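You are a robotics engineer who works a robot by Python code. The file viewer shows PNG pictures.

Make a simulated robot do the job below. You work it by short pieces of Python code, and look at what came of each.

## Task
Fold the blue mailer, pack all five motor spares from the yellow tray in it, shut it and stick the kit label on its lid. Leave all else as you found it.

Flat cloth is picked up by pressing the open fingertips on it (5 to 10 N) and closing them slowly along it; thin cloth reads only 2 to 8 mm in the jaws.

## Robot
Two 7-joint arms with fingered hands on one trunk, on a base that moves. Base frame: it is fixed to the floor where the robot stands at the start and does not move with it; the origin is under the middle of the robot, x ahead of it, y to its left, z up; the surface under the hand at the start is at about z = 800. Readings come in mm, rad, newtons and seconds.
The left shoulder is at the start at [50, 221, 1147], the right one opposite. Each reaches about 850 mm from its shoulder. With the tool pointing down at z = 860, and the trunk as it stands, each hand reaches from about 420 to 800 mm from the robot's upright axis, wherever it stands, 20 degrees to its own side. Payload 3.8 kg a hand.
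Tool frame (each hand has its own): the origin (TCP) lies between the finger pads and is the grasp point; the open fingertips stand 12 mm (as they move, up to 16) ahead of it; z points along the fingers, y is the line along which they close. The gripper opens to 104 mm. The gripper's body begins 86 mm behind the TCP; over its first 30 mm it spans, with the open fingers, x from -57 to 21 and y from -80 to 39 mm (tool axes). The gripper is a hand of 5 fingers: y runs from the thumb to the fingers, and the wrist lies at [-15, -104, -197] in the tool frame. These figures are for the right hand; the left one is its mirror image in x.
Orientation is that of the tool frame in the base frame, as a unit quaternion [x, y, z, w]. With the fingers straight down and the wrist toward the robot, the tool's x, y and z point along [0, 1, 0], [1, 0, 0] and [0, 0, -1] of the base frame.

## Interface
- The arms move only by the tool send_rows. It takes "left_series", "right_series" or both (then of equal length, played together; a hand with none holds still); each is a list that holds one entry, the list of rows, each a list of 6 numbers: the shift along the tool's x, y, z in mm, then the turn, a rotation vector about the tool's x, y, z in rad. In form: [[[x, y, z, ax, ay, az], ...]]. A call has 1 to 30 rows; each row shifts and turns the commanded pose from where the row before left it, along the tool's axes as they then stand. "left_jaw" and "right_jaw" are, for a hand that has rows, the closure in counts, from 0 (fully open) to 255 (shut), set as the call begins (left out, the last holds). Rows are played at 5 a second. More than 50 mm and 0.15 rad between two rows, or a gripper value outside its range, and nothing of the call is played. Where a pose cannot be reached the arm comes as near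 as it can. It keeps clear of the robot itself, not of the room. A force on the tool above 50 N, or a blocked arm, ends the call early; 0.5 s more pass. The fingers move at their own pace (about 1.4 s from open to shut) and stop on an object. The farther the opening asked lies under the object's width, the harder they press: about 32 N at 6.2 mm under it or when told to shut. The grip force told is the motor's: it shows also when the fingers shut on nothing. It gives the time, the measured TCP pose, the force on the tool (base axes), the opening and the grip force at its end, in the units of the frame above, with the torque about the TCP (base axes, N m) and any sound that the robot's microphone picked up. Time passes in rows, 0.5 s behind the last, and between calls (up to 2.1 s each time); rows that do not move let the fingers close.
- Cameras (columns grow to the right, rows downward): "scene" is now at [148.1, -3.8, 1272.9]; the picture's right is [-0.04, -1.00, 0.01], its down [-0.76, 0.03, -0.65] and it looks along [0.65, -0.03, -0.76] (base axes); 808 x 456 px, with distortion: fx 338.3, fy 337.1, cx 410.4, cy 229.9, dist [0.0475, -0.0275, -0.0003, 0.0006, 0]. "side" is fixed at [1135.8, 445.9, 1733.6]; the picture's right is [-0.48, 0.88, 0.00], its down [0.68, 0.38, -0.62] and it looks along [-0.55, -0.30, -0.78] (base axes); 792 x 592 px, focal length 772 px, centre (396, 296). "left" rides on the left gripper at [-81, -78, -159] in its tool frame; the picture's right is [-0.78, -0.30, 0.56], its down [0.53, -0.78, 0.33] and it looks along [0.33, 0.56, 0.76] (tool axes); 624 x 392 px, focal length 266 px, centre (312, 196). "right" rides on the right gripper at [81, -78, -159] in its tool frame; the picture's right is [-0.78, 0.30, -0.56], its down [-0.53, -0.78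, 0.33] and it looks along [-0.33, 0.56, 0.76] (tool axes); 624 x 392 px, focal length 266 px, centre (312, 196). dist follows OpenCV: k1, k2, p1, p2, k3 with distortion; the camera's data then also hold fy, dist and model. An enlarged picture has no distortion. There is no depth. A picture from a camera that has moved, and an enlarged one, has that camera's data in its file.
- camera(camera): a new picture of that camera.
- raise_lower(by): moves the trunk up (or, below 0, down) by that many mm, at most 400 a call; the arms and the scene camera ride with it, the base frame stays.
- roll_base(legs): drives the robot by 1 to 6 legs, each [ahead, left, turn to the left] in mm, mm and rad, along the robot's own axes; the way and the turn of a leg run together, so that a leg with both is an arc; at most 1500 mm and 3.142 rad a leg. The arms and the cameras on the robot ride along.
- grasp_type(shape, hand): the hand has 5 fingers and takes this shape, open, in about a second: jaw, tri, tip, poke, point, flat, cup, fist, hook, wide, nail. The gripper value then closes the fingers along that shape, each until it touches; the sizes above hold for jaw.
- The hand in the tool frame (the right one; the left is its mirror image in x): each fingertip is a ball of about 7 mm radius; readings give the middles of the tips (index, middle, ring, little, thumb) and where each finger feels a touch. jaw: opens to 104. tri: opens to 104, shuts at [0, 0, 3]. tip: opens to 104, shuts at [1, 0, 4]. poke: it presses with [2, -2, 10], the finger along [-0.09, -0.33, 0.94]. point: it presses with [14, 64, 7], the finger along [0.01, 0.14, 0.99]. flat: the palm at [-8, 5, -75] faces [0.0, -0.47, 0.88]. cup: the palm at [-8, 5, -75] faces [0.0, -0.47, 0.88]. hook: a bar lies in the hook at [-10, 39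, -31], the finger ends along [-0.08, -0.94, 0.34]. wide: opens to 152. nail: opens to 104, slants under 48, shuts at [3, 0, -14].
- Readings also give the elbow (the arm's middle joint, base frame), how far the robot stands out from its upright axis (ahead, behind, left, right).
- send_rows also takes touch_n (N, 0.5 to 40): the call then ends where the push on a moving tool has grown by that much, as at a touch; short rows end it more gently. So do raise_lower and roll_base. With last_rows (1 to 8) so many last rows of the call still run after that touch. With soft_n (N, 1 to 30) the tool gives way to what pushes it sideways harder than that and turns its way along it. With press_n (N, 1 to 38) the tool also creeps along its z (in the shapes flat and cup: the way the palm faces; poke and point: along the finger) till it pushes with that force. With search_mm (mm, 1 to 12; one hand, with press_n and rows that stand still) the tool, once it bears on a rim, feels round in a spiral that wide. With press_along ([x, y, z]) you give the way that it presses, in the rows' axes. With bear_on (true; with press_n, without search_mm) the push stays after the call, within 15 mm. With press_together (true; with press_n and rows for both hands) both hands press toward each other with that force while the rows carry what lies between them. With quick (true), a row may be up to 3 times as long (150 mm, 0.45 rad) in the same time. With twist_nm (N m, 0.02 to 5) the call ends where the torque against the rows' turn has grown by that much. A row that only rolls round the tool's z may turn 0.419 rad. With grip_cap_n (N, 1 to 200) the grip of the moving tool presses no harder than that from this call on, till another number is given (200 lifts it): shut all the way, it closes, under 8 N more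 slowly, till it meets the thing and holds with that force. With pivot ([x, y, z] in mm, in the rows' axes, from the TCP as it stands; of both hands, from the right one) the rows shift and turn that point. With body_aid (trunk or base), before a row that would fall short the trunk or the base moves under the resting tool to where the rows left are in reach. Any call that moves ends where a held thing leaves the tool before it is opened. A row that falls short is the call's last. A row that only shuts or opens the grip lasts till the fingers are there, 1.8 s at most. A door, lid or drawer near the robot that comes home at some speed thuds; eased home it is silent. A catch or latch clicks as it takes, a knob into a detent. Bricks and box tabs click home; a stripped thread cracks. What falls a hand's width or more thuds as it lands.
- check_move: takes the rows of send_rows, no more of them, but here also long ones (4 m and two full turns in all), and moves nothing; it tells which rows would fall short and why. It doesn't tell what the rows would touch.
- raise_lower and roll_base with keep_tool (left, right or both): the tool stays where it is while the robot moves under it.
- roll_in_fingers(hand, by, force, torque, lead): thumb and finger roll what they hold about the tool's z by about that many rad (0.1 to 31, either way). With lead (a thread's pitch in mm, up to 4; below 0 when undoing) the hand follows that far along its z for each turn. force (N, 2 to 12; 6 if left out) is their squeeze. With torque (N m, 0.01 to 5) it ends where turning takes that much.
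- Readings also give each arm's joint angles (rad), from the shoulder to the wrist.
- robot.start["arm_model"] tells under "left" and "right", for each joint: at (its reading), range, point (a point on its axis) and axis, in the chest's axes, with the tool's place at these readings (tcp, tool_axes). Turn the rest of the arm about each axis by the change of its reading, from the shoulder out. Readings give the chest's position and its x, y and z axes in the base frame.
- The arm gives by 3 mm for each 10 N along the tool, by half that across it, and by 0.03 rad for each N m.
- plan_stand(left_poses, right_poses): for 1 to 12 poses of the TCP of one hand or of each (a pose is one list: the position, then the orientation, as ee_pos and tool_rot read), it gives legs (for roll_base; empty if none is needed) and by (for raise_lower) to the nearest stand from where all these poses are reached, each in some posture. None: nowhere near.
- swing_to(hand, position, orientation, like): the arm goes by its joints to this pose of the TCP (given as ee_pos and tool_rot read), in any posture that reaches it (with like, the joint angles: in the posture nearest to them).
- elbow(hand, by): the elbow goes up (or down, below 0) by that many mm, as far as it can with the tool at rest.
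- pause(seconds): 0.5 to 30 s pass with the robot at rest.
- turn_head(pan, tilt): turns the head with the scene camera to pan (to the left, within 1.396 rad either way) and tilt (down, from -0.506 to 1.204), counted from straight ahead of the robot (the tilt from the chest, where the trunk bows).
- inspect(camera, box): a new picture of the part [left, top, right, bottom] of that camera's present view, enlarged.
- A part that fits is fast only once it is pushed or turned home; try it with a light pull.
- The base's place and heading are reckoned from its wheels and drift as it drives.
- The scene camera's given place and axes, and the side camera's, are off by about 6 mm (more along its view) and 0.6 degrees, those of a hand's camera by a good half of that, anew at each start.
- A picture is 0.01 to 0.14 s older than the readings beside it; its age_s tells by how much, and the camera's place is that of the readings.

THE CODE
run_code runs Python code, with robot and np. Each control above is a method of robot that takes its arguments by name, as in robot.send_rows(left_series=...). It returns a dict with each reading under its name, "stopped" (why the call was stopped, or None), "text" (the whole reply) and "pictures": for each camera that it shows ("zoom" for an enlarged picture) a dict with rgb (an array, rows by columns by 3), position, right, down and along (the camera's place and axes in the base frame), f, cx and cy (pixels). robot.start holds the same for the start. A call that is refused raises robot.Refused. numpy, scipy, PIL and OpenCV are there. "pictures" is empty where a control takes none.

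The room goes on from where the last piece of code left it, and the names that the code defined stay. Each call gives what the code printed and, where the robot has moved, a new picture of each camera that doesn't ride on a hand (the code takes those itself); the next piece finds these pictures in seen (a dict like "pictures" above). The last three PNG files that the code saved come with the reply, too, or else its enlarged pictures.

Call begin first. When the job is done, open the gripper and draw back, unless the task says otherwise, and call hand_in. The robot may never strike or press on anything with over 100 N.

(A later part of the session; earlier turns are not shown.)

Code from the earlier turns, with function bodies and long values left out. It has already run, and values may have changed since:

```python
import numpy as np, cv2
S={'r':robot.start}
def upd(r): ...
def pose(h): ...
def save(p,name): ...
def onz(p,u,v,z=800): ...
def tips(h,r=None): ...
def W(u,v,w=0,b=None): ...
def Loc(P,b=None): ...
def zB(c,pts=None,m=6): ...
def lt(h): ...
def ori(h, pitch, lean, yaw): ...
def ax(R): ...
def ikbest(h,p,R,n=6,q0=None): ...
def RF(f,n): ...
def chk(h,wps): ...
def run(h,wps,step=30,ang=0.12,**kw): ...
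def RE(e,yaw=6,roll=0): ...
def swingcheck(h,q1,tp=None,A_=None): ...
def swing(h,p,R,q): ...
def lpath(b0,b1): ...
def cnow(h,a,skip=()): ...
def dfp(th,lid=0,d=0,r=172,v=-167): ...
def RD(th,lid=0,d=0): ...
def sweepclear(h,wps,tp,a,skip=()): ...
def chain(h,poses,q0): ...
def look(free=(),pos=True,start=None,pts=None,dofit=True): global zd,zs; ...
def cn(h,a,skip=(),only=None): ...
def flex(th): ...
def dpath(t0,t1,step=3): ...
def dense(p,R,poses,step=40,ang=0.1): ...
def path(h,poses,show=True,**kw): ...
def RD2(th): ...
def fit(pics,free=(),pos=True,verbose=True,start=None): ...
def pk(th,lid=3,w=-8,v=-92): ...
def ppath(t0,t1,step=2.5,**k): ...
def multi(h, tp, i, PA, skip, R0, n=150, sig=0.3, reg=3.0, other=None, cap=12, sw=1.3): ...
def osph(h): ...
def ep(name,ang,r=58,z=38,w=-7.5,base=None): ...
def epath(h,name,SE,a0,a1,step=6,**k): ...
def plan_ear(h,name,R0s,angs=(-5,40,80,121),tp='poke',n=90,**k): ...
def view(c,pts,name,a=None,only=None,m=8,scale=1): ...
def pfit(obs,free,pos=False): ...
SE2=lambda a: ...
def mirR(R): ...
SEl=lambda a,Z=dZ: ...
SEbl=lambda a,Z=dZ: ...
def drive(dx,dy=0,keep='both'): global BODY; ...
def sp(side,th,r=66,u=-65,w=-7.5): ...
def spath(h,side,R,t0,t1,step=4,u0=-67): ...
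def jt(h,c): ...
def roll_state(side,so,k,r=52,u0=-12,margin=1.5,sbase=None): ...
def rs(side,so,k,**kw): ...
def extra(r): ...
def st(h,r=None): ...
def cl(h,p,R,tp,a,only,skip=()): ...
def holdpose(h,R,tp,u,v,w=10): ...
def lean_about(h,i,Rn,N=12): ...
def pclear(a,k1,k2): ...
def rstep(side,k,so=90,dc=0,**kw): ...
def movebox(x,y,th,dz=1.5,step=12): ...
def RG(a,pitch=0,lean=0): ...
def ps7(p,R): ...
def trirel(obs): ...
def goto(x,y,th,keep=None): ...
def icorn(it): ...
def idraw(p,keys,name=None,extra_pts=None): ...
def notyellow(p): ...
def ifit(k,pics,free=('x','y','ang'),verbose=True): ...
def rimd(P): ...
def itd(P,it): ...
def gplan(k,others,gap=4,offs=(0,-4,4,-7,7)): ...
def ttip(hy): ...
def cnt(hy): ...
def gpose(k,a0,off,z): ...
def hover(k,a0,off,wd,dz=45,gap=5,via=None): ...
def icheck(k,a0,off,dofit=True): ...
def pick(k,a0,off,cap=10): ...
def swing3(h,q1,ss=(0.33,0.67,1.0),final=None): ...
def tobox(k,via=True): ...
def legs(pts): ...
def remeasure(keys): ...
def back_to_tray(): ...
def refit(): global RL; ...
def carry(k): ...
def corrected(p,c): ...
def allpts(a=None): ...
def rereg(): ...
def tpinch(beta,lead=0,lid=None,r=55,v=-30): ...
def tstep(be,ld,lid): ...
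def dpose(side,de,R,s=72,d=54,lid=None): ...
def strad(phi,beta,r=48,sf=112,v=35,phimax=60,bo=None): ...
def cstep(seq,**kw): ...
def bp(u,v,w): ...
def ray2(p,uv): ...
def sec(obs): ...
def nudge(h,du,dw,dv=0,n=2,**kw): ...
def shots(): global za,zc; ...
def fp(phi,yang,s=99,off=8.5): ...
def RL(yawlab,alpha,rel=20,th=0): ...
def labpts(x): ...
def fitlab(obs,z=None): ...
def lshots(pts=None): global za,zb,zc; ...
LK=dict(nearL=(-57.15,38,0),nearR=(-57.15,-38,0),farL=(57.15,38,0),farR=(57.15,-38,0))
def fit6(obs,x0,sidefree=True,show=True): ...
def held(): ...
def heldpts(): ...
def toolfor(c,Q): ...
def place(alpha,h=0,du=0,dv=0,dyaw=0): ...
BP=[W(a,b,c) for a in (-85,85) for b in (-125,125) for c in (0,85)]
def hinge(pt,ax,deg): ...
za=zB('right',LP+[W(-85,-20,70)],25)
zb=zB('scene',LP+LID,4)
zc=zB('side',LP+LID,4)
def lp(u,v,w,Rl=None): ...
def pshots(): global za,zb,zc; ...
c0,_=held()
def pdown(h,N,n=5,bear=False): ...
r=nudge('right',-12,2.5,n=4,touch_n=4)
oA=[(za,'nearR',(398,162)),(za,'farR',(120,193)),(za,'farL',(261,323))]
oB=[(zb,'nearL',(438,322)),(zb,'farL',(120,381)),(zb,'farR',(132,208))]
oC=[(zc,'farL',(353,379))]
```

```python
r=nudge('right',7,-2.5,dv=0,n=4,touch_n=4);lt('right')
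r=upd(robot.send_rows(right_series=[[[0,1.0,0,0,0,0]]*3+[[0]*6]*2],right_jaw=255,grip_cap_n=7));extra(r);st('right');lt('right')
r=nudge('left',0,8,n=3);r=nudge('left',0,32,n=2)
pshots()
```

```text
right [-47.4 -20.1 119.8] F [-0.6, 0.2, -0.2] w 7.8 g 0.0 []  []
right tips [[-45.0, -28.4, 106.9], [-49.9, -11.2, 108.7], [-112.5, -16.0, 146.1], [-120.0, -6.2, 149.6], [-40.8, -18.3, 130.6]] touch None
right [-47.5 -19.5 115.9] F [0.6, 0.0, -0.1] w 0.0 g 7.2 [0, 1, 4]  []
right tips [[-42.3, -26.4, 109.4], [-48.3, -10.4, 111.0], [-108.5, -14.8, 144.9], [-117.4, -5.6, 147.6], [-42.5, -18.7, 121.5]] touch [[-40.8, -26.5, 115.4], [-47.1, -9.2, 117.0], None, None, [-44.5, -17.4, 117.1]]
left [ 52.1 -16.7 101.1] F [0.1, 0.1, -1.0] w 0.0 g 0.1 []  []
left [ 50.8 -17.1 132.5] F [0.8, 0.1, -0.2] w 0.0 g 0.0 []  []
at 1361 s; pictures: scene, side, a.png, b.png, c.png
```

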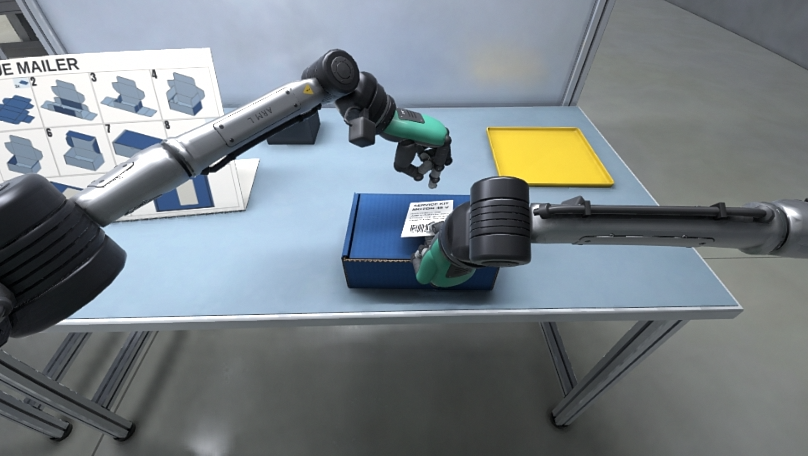

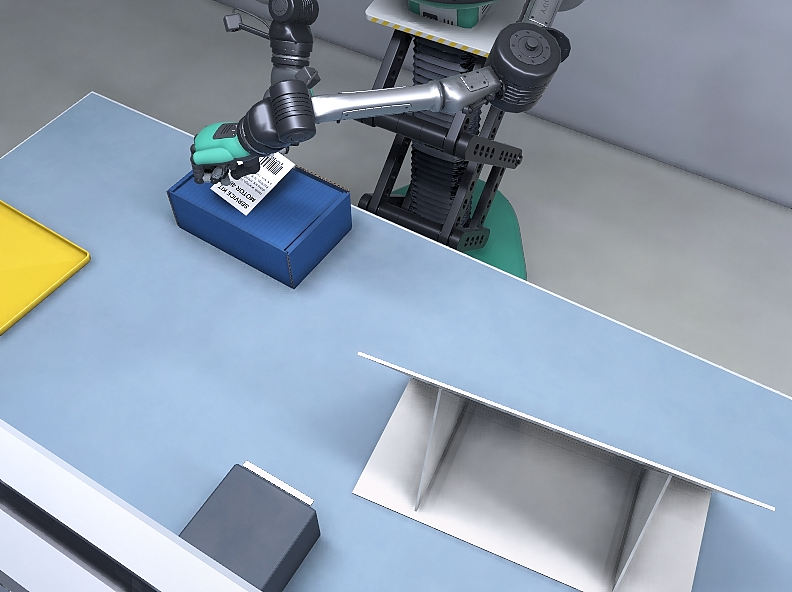

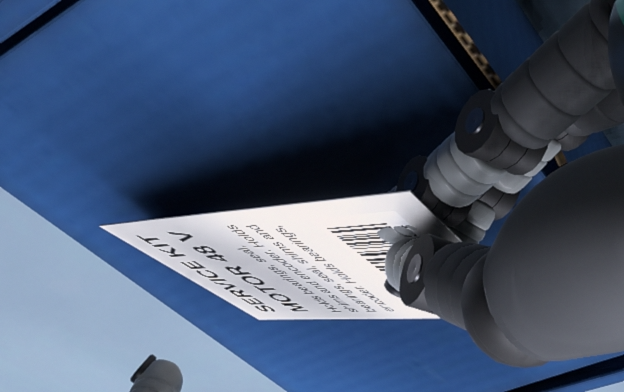

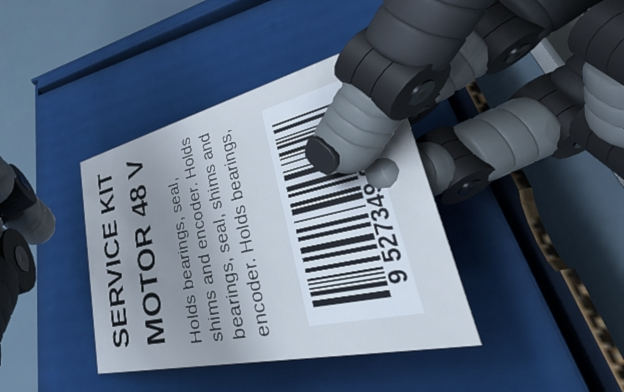

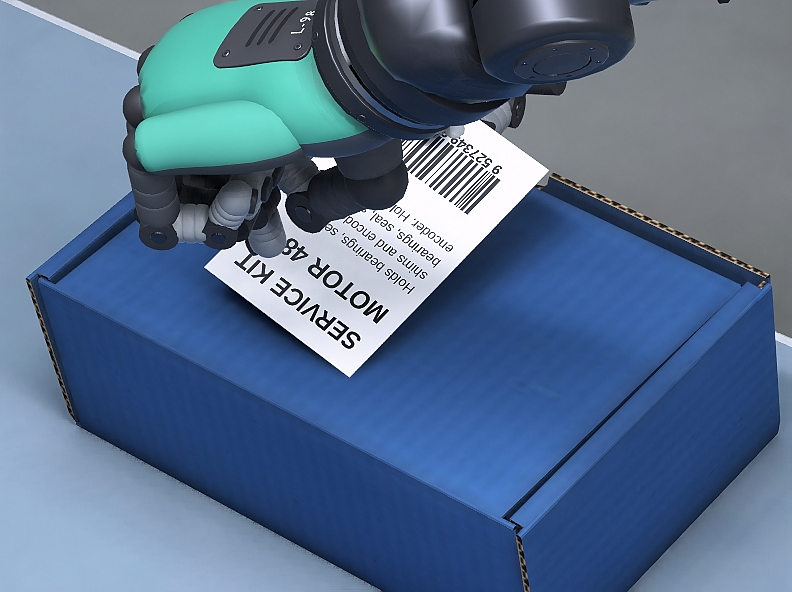

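```python
r=nudge('right',0,7,n=2)
r=nudge('left',12,25,n=2)
r=upd(robot.grasp_type(shape='tip',hand='left'))
r=upd(robot.send_rows(left_series=[[[0]*6]],left_jaw=255,grip_cap_n=30));print(r['left_fingertips'],r['left_grasp_force'],r['right_grasp_force'])
pshots()
```

```text
right [-49.4 -20.1 123.7] F [-0.8, 0.2, -0.1] w 0.0 g 6.9 [0, 1, 4]  []
left [ 64.9 -18.4 159.5] F [-1.0, -0.6, -0.1] w 0.0 g 0.1 []  []
[[0.7, 54.1, 3.9], [8.9, -3.0, -46.9], [25.2, -7.2, -54.5], [36.1, -8.5, -60.7], [0.0, -22.4, 2.0]] 0.1 7.5
at 1373 s; pictures: scene, side, a.png, b.png, c.png
```

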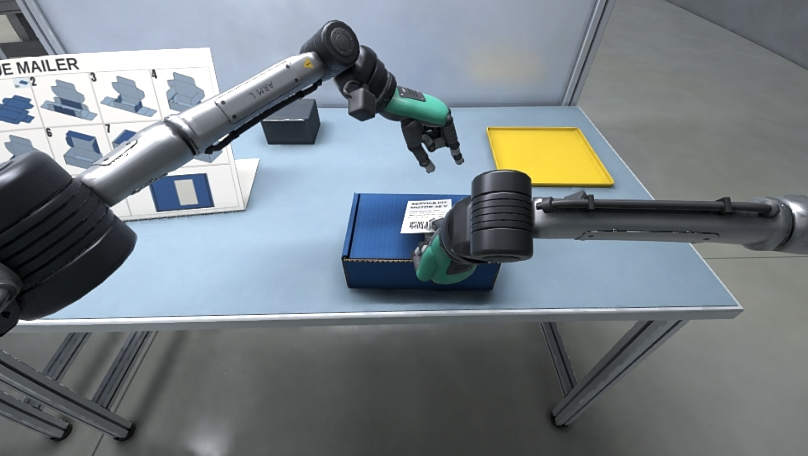

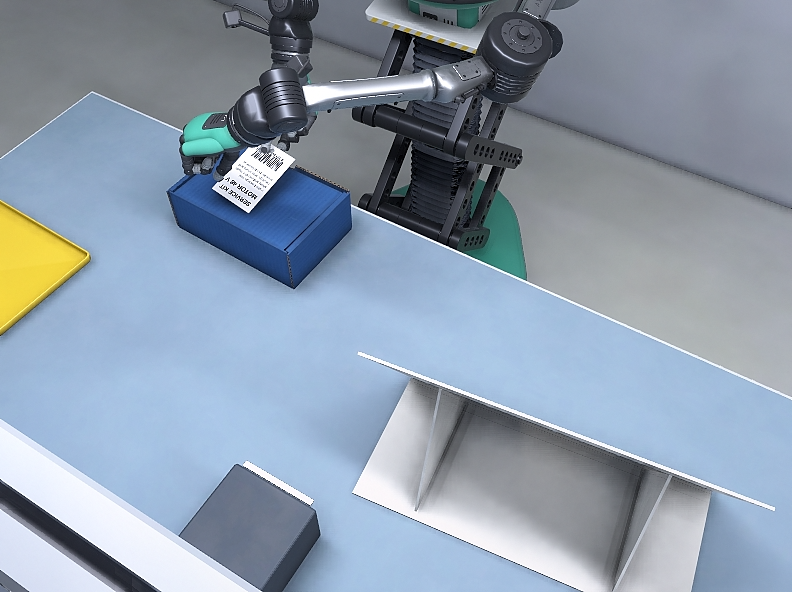

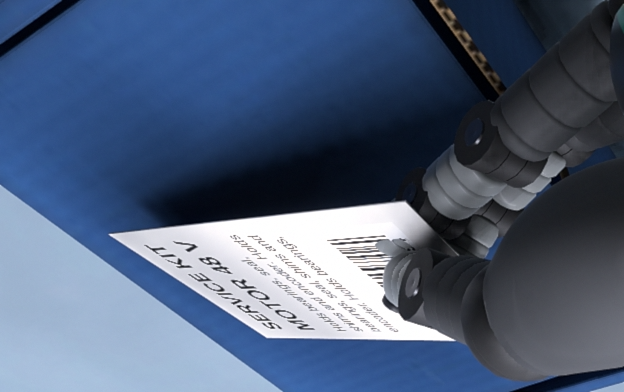

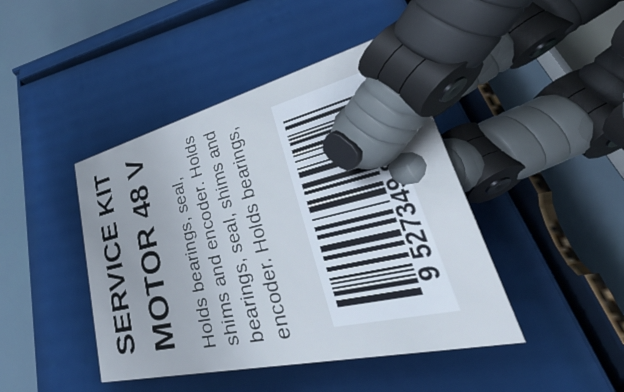

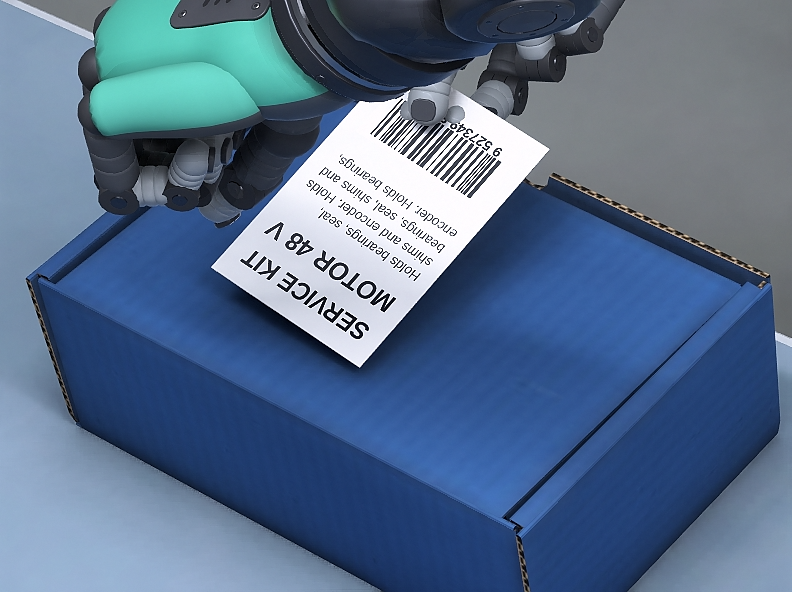

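```python
oA=[(za,'nearR',(405,201)),(za,'farR',(109,234)),(za,'farL',(270,337))]
oB=[(zb,'nearL',(525,343)),(zb,'farL',(101,382)),(zb,'farR',(75,164))]
oC=[(zc,'farL',(360,368)),(zc,'nearL',(550,150)),(zc,'farR',(211,267))]
for o,sf in [(oA,True),(oB,True),(oA+oB,True),(oA+oB+oC,False)]:
    c,Q=fit6(o,c0,sf);print('    ',np.array([Loc(c+Q.apply(v)) for v in LK.values()]).round(1).tolist())
p,R=pose('right');cT=R.inv().apply(c-p);QT=R.inv()*Q;print(cT.round(1),QT.as_matrix().round(3))
r=upd(robot.send_rows(left_series=[[[0]*6]*8],left_jaw=255));print(r['left_fingertips'],r['left_grasp_force'],r['left_width'],r['stopped']);print(r['text'][:900])
```

```text
[ 453.8 -178.3  911.9] ypr [-7.58 16.77 -7.09] sideoff [0. 0.] res 0.0
     [[-59.4, 31.1, 123.9], [-62.0, -44.3, 132.9], [49.7, 23.5, 90.9], [47.2, -51.9, 99.9]]
[ 455.9 -176.9  908.8] ypr [-8.42 16.65 -6.92] sideoff [0. 0.] res 0.0
     [[-56.9, 33.4, 120.8], [-60.6, -42.0, 129.6], [52.2, 24.2, 88.1], [48.5, -51.2, 96.8]]
[ 455.7 -176.7  909.9] ypr [-8.11 16.58 -6.92] sideoff [0. 0.] res 0.55
     [[-57.3, 33.3, 121.8], [-60.6, -42.1, 130.6], [51.9, 24.7, 89.2], [48.6, -50.7, 98.0]]
[ 454.4 -176.8  911.5] ypr [-8.3  16.41 -6.94] sideoff [-0.  0.] res 1.71
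     [[-58.5, 33.3, 123.2], [-62.1, -42.1, 132.0], [50.8, 24.4, 90.9], [47.2, -51.0, 99.7]]
[ 3.3 -3.5 46.5] [[ 0.383 -0.923 -0.045]
 [-0.042  0.031 -0.999]
 [ 0.923  0.384 -0.027]]
[[-2.1, 4.6, 4.5], [8.8, -4.1, -53.0], [24.1, -7.4, -59.4], [35.6, -6.7, -66.0], [4.8, 0.7, 0.5]] 29.7 0.2 None
clock: 1375.2
left_ee_pos: [524.2, -190.7, 959.2]
left_tool_rot: [0.991, 0.099, 0.006, 0.09]
left_wrist_force: [0.2, 0.8, -0.2]
left_mean force: [-0.01, 0.06, 0.1]
left_torque: [0.01, 0.01, -0.05]
left_width: 0.2
left_grasp_force: 29.7
left_shape: tip
left_fingertips: [[-2.1, 4.6, 4.5], [8.8, -4.1, -53.0], [24.1, -7.4, -59.4], [35.6, -6.7, -66.0], [4.8, 0.7, 0.5]]
left_joint angles: [1.52, 0.223, -1.239, 0.995, -1.337, 1.073, 2.367]
left_elbow: [244.5, 138.4, 1101.1]
right_ee_pos: [410.1, -185.3, 923.7]
right_tool_rot: [0.637, -0.51, 0.34, -0.468]
right_wrist_force: [-0.5, 0.5, 0.5]
right_mean force: [0.0, 0.1, -0.01]
right_torque: [0.01, -0.02, -0.02]
right_width: 0.0
right_grasp_force: 7.4
right_shape: tri
right_fingertips: [[8.6, 3.2, 3.5], [-10.4, 4.1, 2.0], [-25.1, -4.0, -64.5], [-37.1, -4.5, -71.7], [-0.6, -6.9, 2.8]]
right_touch: [[8.0, -1.7, 3.8], [-10.0, -0.7, 2.4], -, -, [0.6,
at 1375 s; pictures: scene, side
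```

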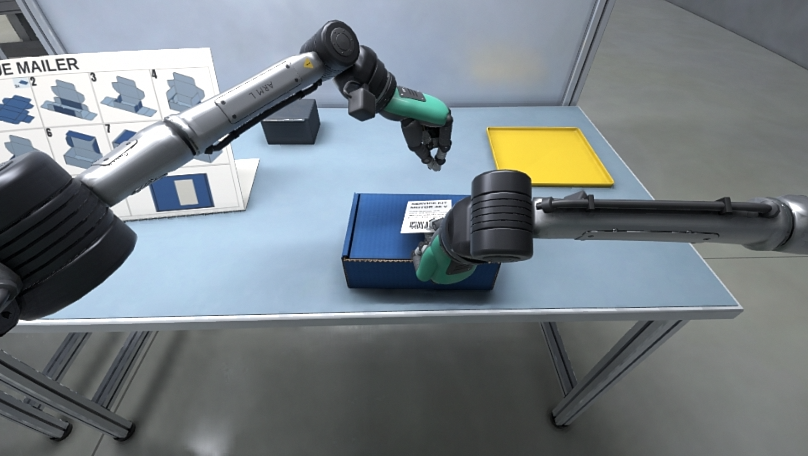

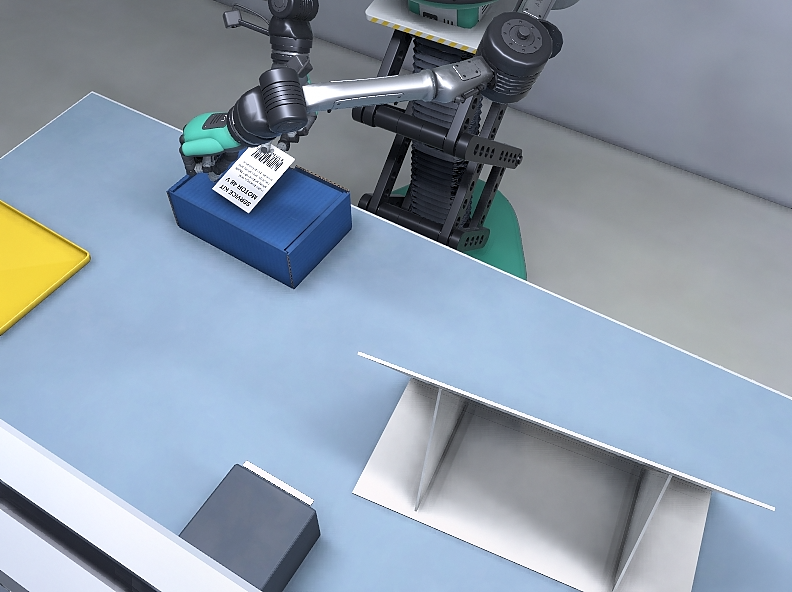

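```python
w=[place(18,8,du=1,dv=1,dyaw=-0.4),place(19,4.5,du=1,dv=1,dyaw=-0.4)]
if chk('right',w): path('right',w,touch_n=3)
LP=heldpts();print(np.array([Loc(x) for x in LP]).round(1))
TL=np.array([-2.1,4.6,4.5]);RLp=ori('left',14,0,15)
def lp(u,v,w,Rl=None):
    Rl=Rl or RLp;return W(u,v,w+7)-Rl.apply(TL),Rl
path('left',[lp(51,-19,135)],touch_n=3)
pshots()
```

```text
every row is in reach
t=1376.5 stop=None
 right p=[421.1, -197.8, 917.5] q=[0.624, -0.524, 0.288, -0.503] F=[0.9, 0.7, 0.7] w=0.0 g=6.9
right tips [[-32.8, -38.4, 111.9], [-40.9, -21.4, 114.8], [-100.5, -33.4, 146.6], [-110.6, -25.1, 151.4], [-32.8, -30.5, 123.1]] touch [[-30.2, -37.8, 116.7], [-38.8, -22.0, 119.5], None, None, [-34.8, -30.8, 118.3]]
[[-48.8  20.8 123.7]
 [-49.  -55.2 123.7]
 [ 59.2  20.4  86.2]
 [ 58.9 -55.6  86.3]]
t=1377.9 stop=None
 left p=[510.8, -183.5, 944.5] q=[0.988, 0.099, 0.013, 0.118] F=[0.5, 0.2, 0.1] w=0.2 g=29.9
left tips [[43.2, -0.8, 145.1], [56.5, 2.6, 197.9], [69.6, 14.2, 207.6], [80.3, 18.5, 212.6], [60.1, -19.6, 150.5]] touch None
at 1378 s; pictures: scene, side, a.png, b.png, c.png
```

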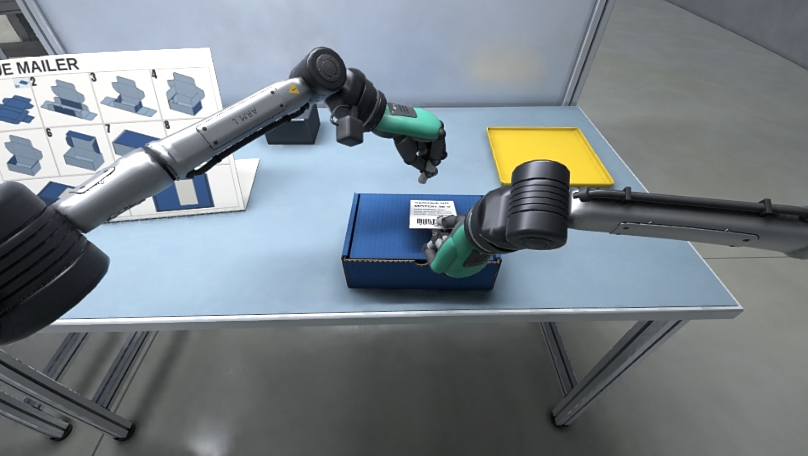

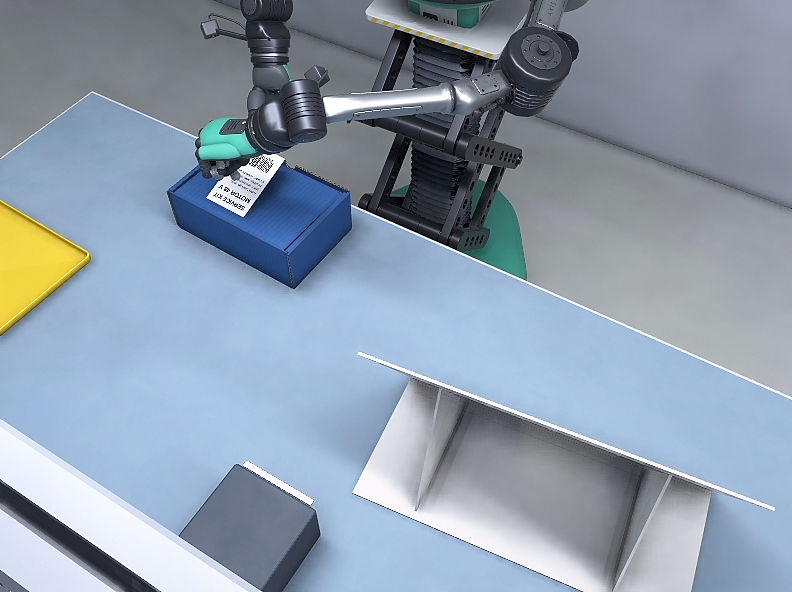

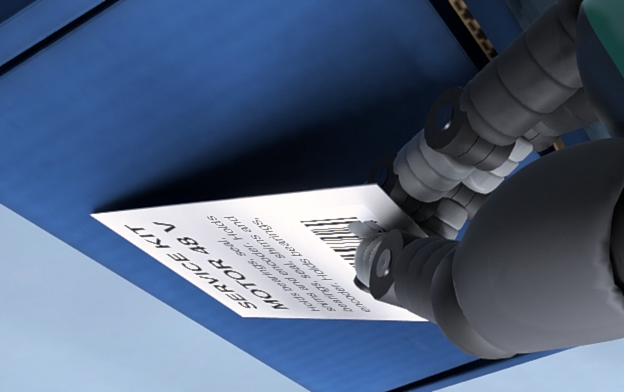

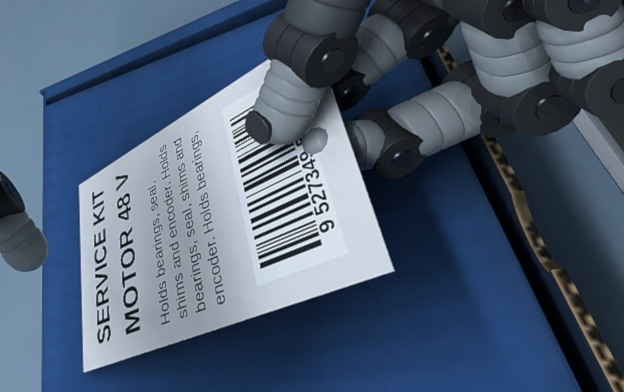

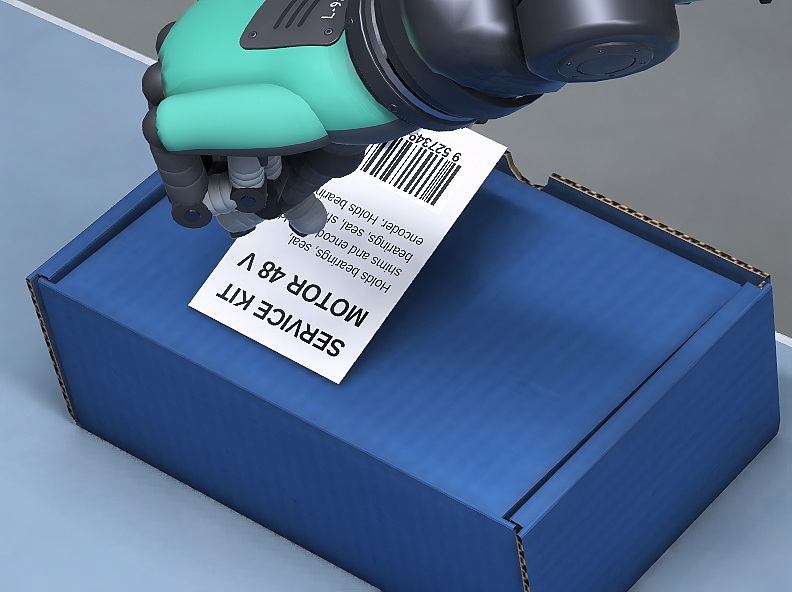

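```python
r=nudge('left',5,10,n=1)
r=upd(robot.grasp_type(shape='jaw',hand='left'))
r=upd(robot.send_rows(left_series=[[[0]*6]*14],left_jaw=255,grip_cap_n=30));print(r['left_fingertips'],r['left_grasp_force'])
RLp=ori('left',12,9,10)
r=upd(robot.pause(seconds=1));TL=np.array(r['left_fingertips'][0]);print(r['left_fingertips'])
q,Rn=lp(51,-19,86);print([Loc(q+Rn.apply(t)).round(1).tolist() for t in r['left_fingertips']])
w=[lp(51,-19,125),lp(51,-19,100)]
if chk('left',w): path('left',w,touch_n=3)
print(S['r']['left_fingertips'])
pshots()
```

```text
left [ 54.1 -12.3 154.6] F [0.3, 0.1, -0.9] w 0.2 g 29.7 []  []
[[-8.0, -0.4, 2.6], [8.3, 0.5, 1.3], [26.0, 4.0, -0.5], [43.1, 5.6, -12.7], [-0.9, 8.0, -3.3]] 30.4
[[-8.0, -0.4, 2.6], [8.3, 0.5, 1.3], [26.0, 4.0, -0.5], [43.1, 5.6, -12.7], [-0.9, 8.0, -3.3]]
[[51.0, -19.0, 93.0], [66.7, -16.8, 97.0], [84.1, -16.9, 102.2], [98.7, -13.3, 117.0], [58.0, -24.9, 101.5]]
every row is in reach
t=1389.1 stop=None
 left p=[519.4, -189.6, 908.5] q=[0.99, 0.05, 0.083, 0.1] F=[0.4, 0.9, 0.4] w=0.2 g=30.2
left tips [[52.7, -19.1, 104.7], [69.6, -16.5, 107.9], [85.8, -16.7, 113.8], [100.4, -13.1, 128.6], [59.7, -24.9, 113.2]] touch None
[[-8.0, -0.4, 2.6], [9.4, 0.2, 2.2], [26.0, 4.0, -0.5], [43.1, 5.6, -12.7], [-0.9, 8.0, -3.3]]
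at 1389 s; pictures: scene, side, a.png, b.png, c.png
```

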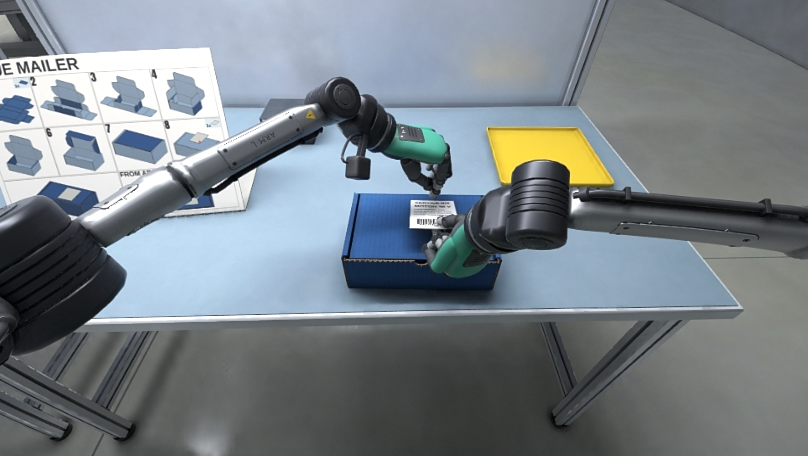

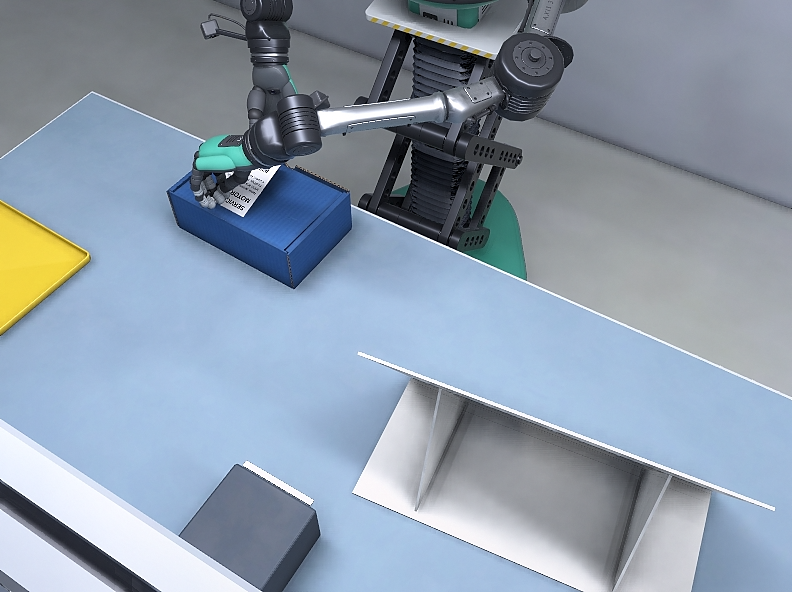

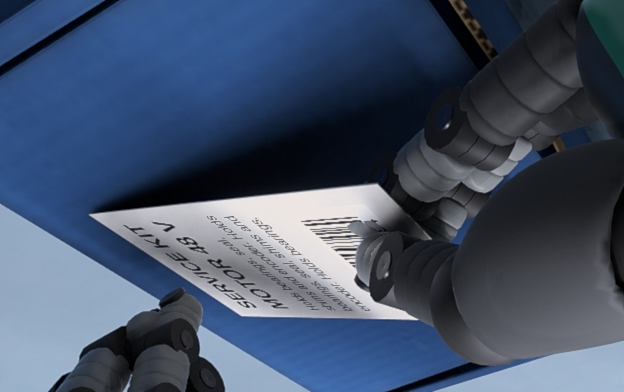

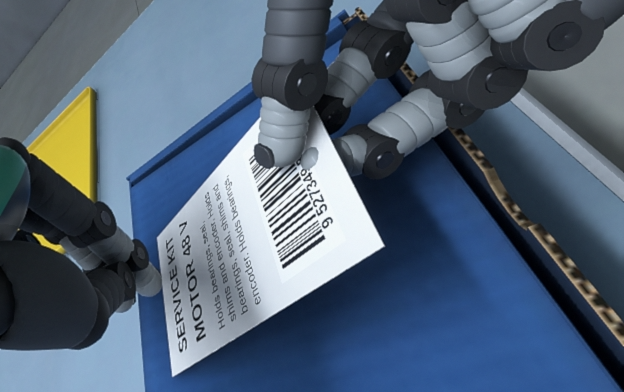

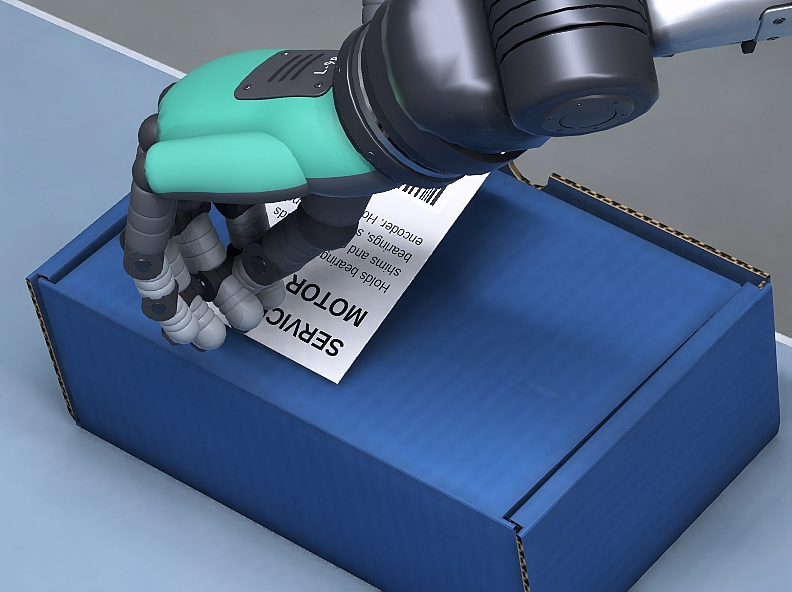

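```python
r=nudge('right',0,-2,n=2)
r=nudge('left',-2.5,-5,n=3,touch_n=1.5);lt('left')
r=nudge('left',0,-8,n=10,touch_n=1.3);lt('left')
r=pdown('left',2,5,True);lt('left')
r=upd(robot.send_rows(right_series=[[[0,-0.8,0,0,0,0]]*2+[[0]*6]*2],right_jaw=238));extra(r);st('right');lt('right');lt('left')
pshots()
```

```text
right [-37.1 -31.4 116.1] F [0.1, -0.2, 0.4] w 0.0 g 6.9 [0, 1, 4]  []
left [ 57.1 -17.3 105.3] F [0.7, 0.8, -0.2] w 0.2 g 29.8 []  []
left tips [[49.8, -18.7, 101.5], [66.7, -16.2, 104.7], [82.8, -16.4, 110.7], [97.4, -12.8, 125.5], [56.7, -24.6, 110.0]] touch None
  > stopped in row 8 (left hand): the force on the tool changed by as much as was asked; the commanded pose now lies on the row's line, as far along as the tool got
left [ 58.  -17.3 101.8] F [0.7, 0.4, 0.8] w 0.2 g 30.4 [] stopped in row 8 (left hand): the force on the tool changed by as much as was asked; the commanded pose now lies on the row's line, as far along as the tool got []
left tips [[50.7, -18.8, 98.0], [67.6, -16.2, 101.2], [83.7, -16.5, 107.2], [98.3, -12.8, 122.0], [57.7, -24.6, 106.5]] touch None
left tip [ 50.7 -18.9  98. ] F [0.81, 0.13, 1.77] [1.2, 0.6, 3.6] None
left tips [[50.7, -18.9, 98.0], [67.6, -16.3, 101.2], [83.7, -16.6, 107.2], [98.3, -13.0, 122.0], [57.6, -24.7, 106.5]] touch None
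right [-37.4 -31.8 117.6] F [-0.1, 0.1, -0.7] w 3.0 g 0.1 [1]  []
right tips [[-33.2, -37.5, 106.7], [-40.7, -22.5, 110.4], [-100.2, -33.4, 146.8], [-110.4, -25.1, 151.7], [-30.5, -30.5, 126.8]] touch [None, [-38.3, -22.5, 116.4], None, None, None]
left tips [[50.9, -18.9, 97.5], [67.8, -16.3, 100.7], [83.9, -16.6, 106.7], [98.5, -12.9, 121.5], [57.9, -24.7, 106.0]] touch None
at 1397 s; pictures: scene, side, a.png, b.png, c.png
```

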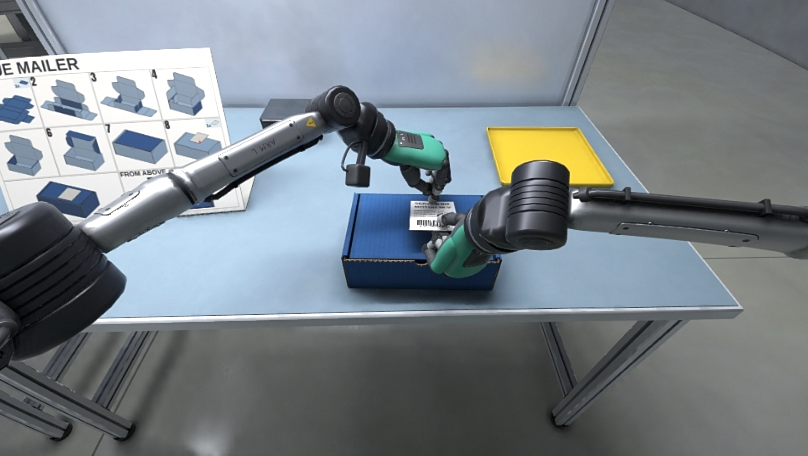

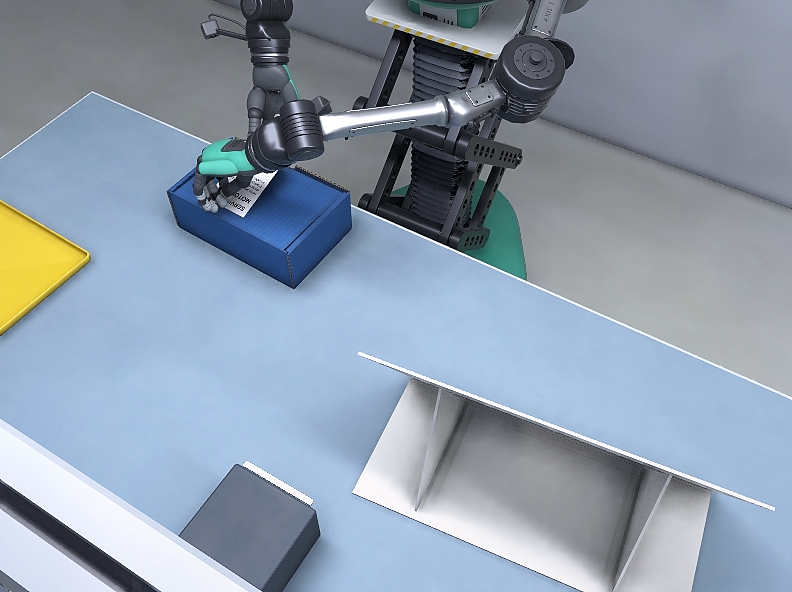

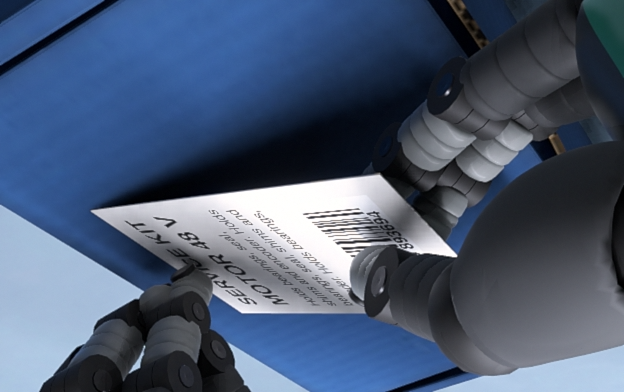

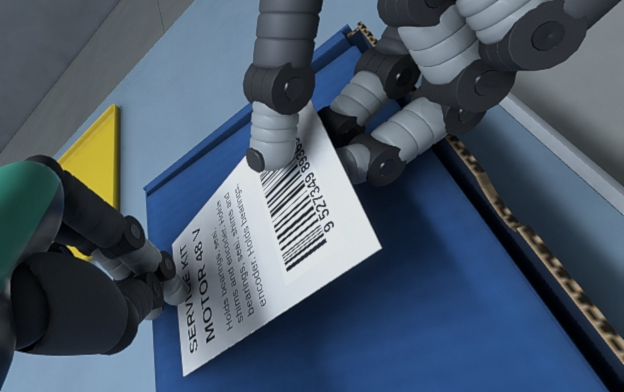

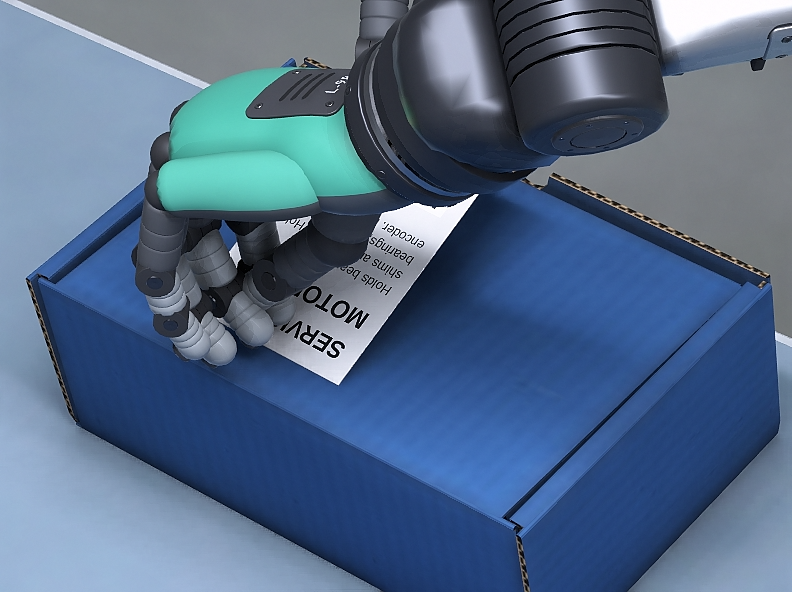

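```python
r=upd(robot.pause(seconds=1));print(r['left_mean force'],r['left_torque'],r['right_mean force'])
r=nudge('right',-7,0.5,n=4,touch_n=4);lt('right');lt('left');st('left')
pshots()
```

```text
[0.27, -0.18, 2.34] [0.01, 0.01, 0.04] [-0.14, 0.27, -0.41]
right [-42.9 -32.4 118.5] F [-0.8, 0.8, -1.8] w 3.4 g 0.1 []  []
right tips [[-38.7, -38.0, 107.6], [-46.7, -21.6, 112.7], [-105.7, -34.0, 147.7], [-115.9, -25.7, 152.6], [-36.0, -31.0, 127.7]] touch None
left tips [[51.1, -18.9, 96.5], [68.0, -16.3, 99.7], [84.1, -16.5, 105.7], [98.7, -12.9, 120.5], [58.1, -24.7, 105.0]] touch None
left [ 58.4 -17.4 100.3] F [-0.2, 0.1, 2.2] w 0.2 g 30.4 []  []
at 1399 s; pictures: scene, side, a.png, b.png, c.png
```

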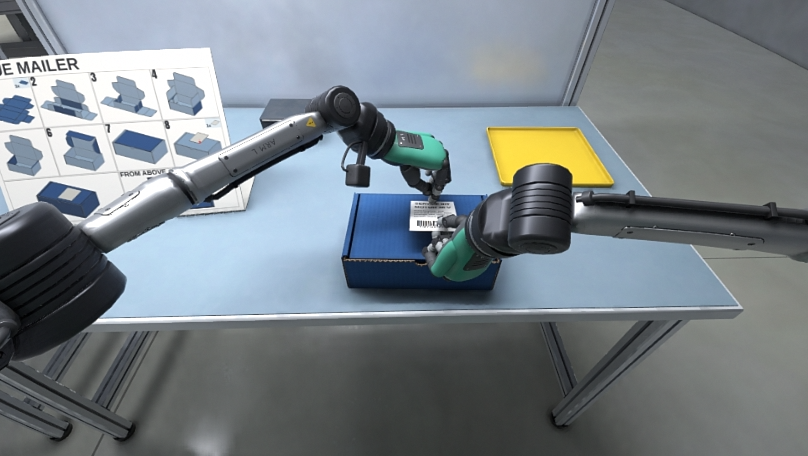

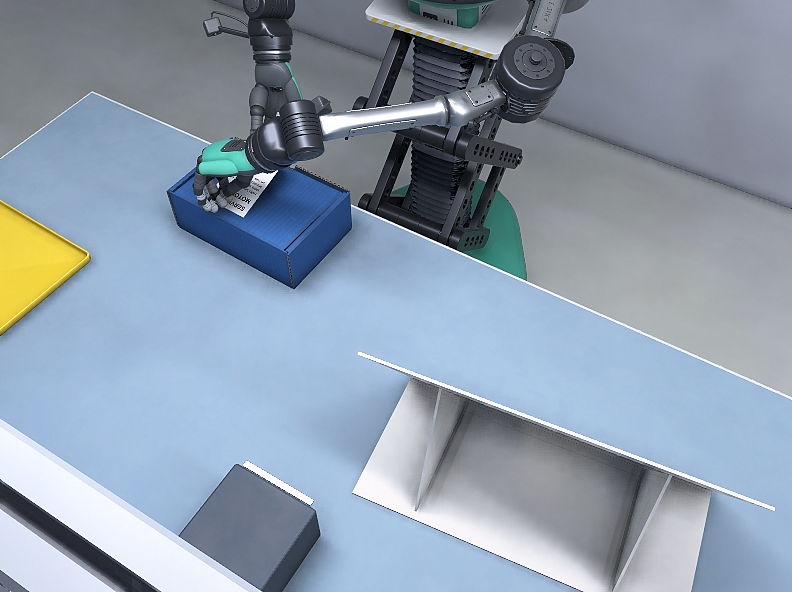

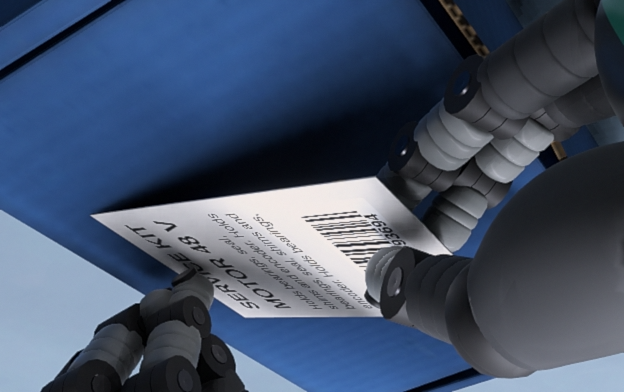

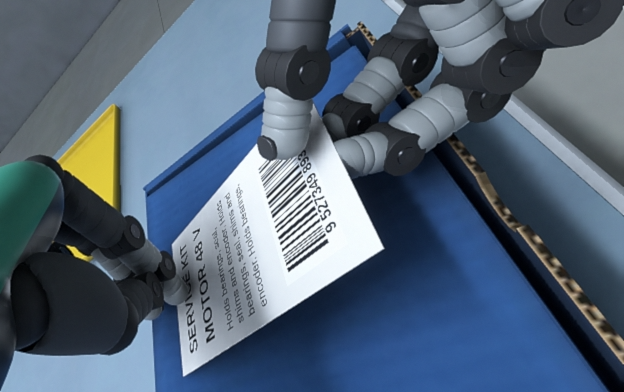

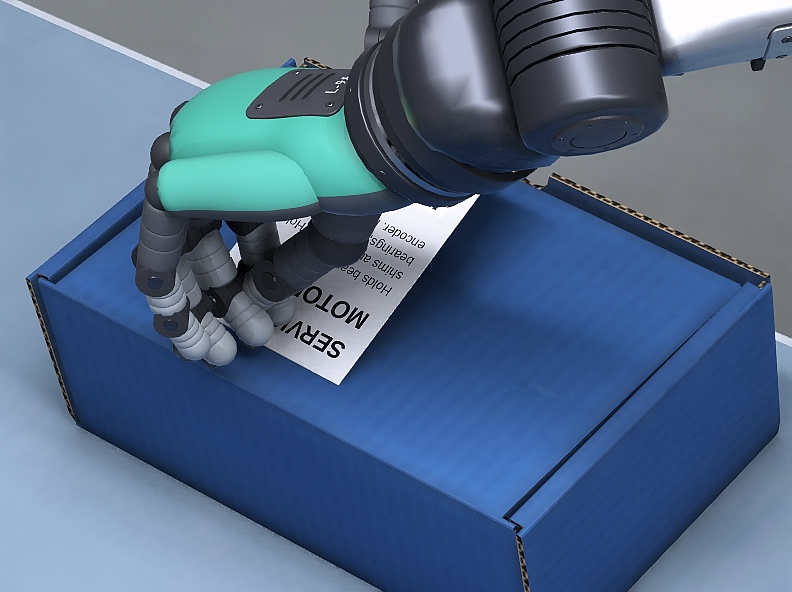

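```python
r=nudge('right',-36,3,n=3);r=upd(robot.pause(seconds=1));lt('right');lt('left');st('left');extra(r)
LP=[W(a,b,84) for a in(-57,58) for b in(18,-58)]
pshots()
```

```text
right [-79.5 -32.5 120.9] F [0.0, -0.3, 0.1] w 4.0 g 0.1 []  []
right tips [[-76.7, -39.0, 107.7], [-82.6, -22.1, 111.8], [-132.8, -30.5, 150.5], [-142.3, -23.1, 153.7], [-72.3, -30.9, 130.1]] touch None
left tips [[50.8, -17.9, 93.2], [67.7, -15.3, 96.4], [83.9, -15.6, 102.4], [98.4, -12.0, 117.2], [57.8, -23.7, 101.7]] touch None
left [ 58.1 -16.4  97. ] F [-0.7, 0.1, -0.3] w 0.2 g 29.6 []  []
at 1401 s; pictures: scene, side, a.png, b.png, c.png
```

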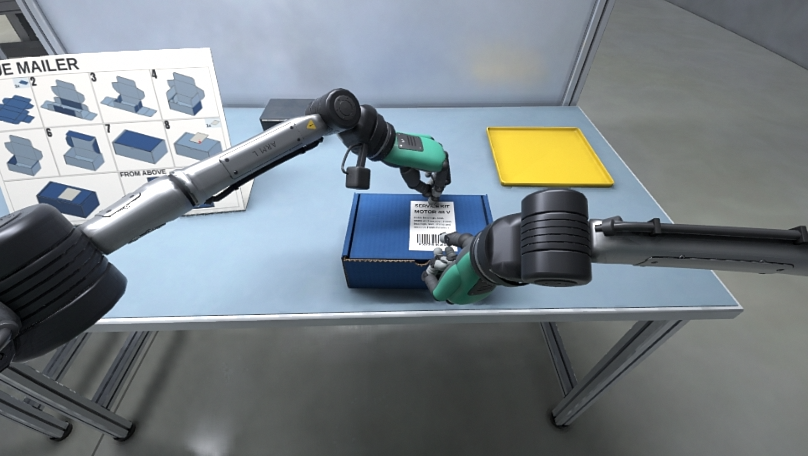

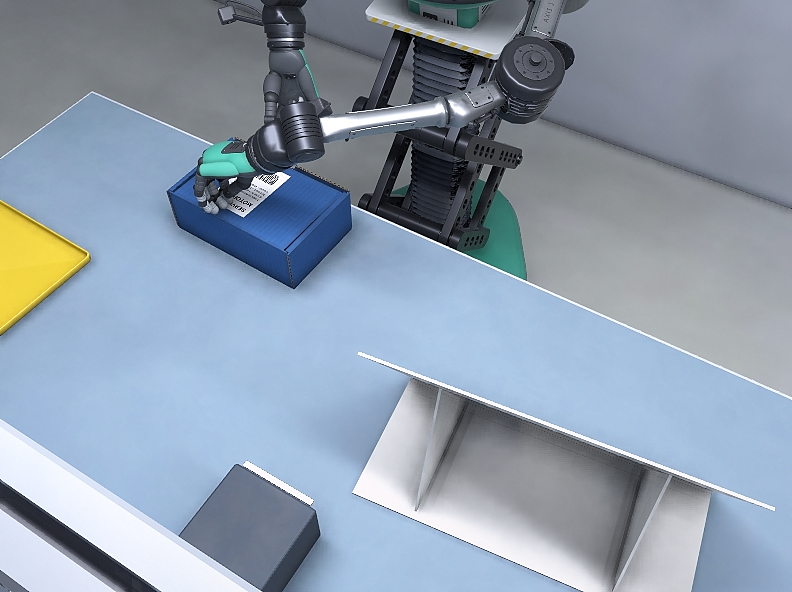

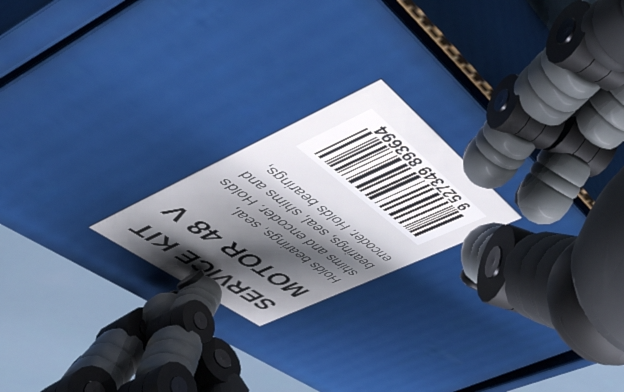

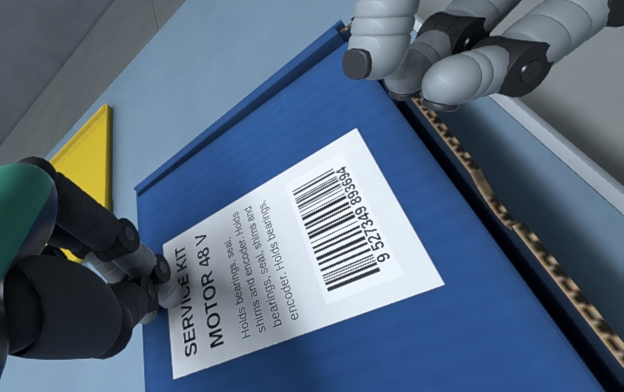

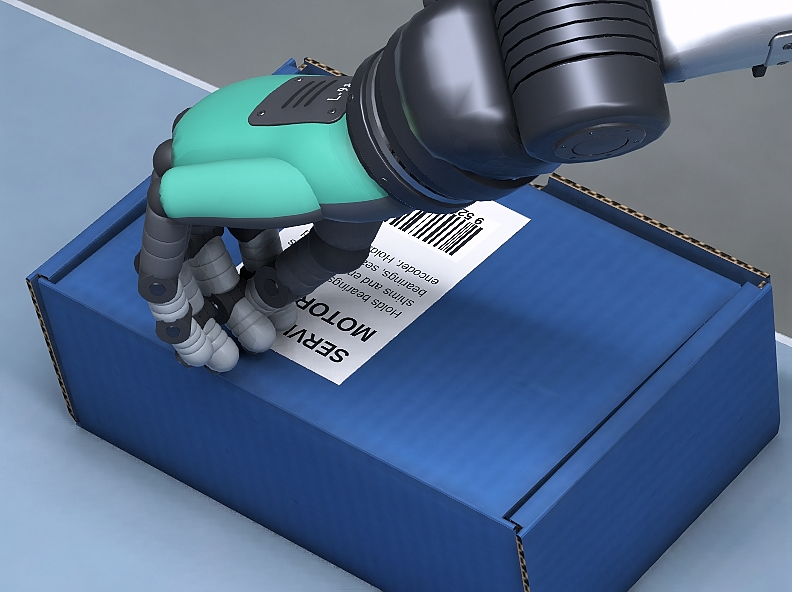

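```python
print('hand',[Loc(onz(za,*uv,z)).round(1).tolist() for uv,z in [((380,79),881),((89,227),884),((260,326),884),((522,217),881)]])
print('left',[Loc(onz(zb,*uv,z)).round(1).tolist() for uv,z in [((358,128),881),((163,245),884),((173,379),884),((445,285),881)]])
print('side',[Loc(onz(zc,*uv,z)).round(1).tolist() for uv,z in [((339,385),884),((531,219),881)]])
p,R=pose('right');w=[(p+[-10,-20,40],R),(np.array([400,-400,1000.]),R)]
if chk('right',w): path('right',w,show=False)
r=pdown('left',8,12);lt('left');print(r['text'][-200:])
zs=zB('scene',BP,6);save(zs,'a.png')
```

```text
hand [[-54.7, -55.1, 81.0], [60.0, -55.5, 84.0], [61.1, 21.3, 84.0], [-54.3, 21.2, 81.0]]
left [[-54.8, -56.2, 81.0], [60.1, -58.4, 84.0], [61.1, 17.6, 84.0], [-53.6, 19.3, 81.0]]
side [[56.0, 17.5, 84.0], [-58.0, 19.6, 81.0]]
every row is in reach
left tip [ 50.5 -19.5  91.5] F [0.2, 0.2, 7.36] [-0.5, 0.4, 9.0] None
left tips [[50.5, -19.5, 91.5], [67.4, -16.9, 94.8], [83.6, -17.2, 100.8], [98.1, -13.4, 115.6], [57.5, -25.3, 100.1]] touch None
ds out: [659.0, 364.0, 357.0, 581.0]
chest position: [-79.1, -125.8, 1153.2]
chest axes: [[0.9899, 0.0168, -0.1409], [-0.0169, 0.9999, -0.0001], [0.1409, 0.0025, 0.99]]
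head pan, tilt: [-0.052, 0.649]
at 1406 s; pictures: scene, side, a.png
```

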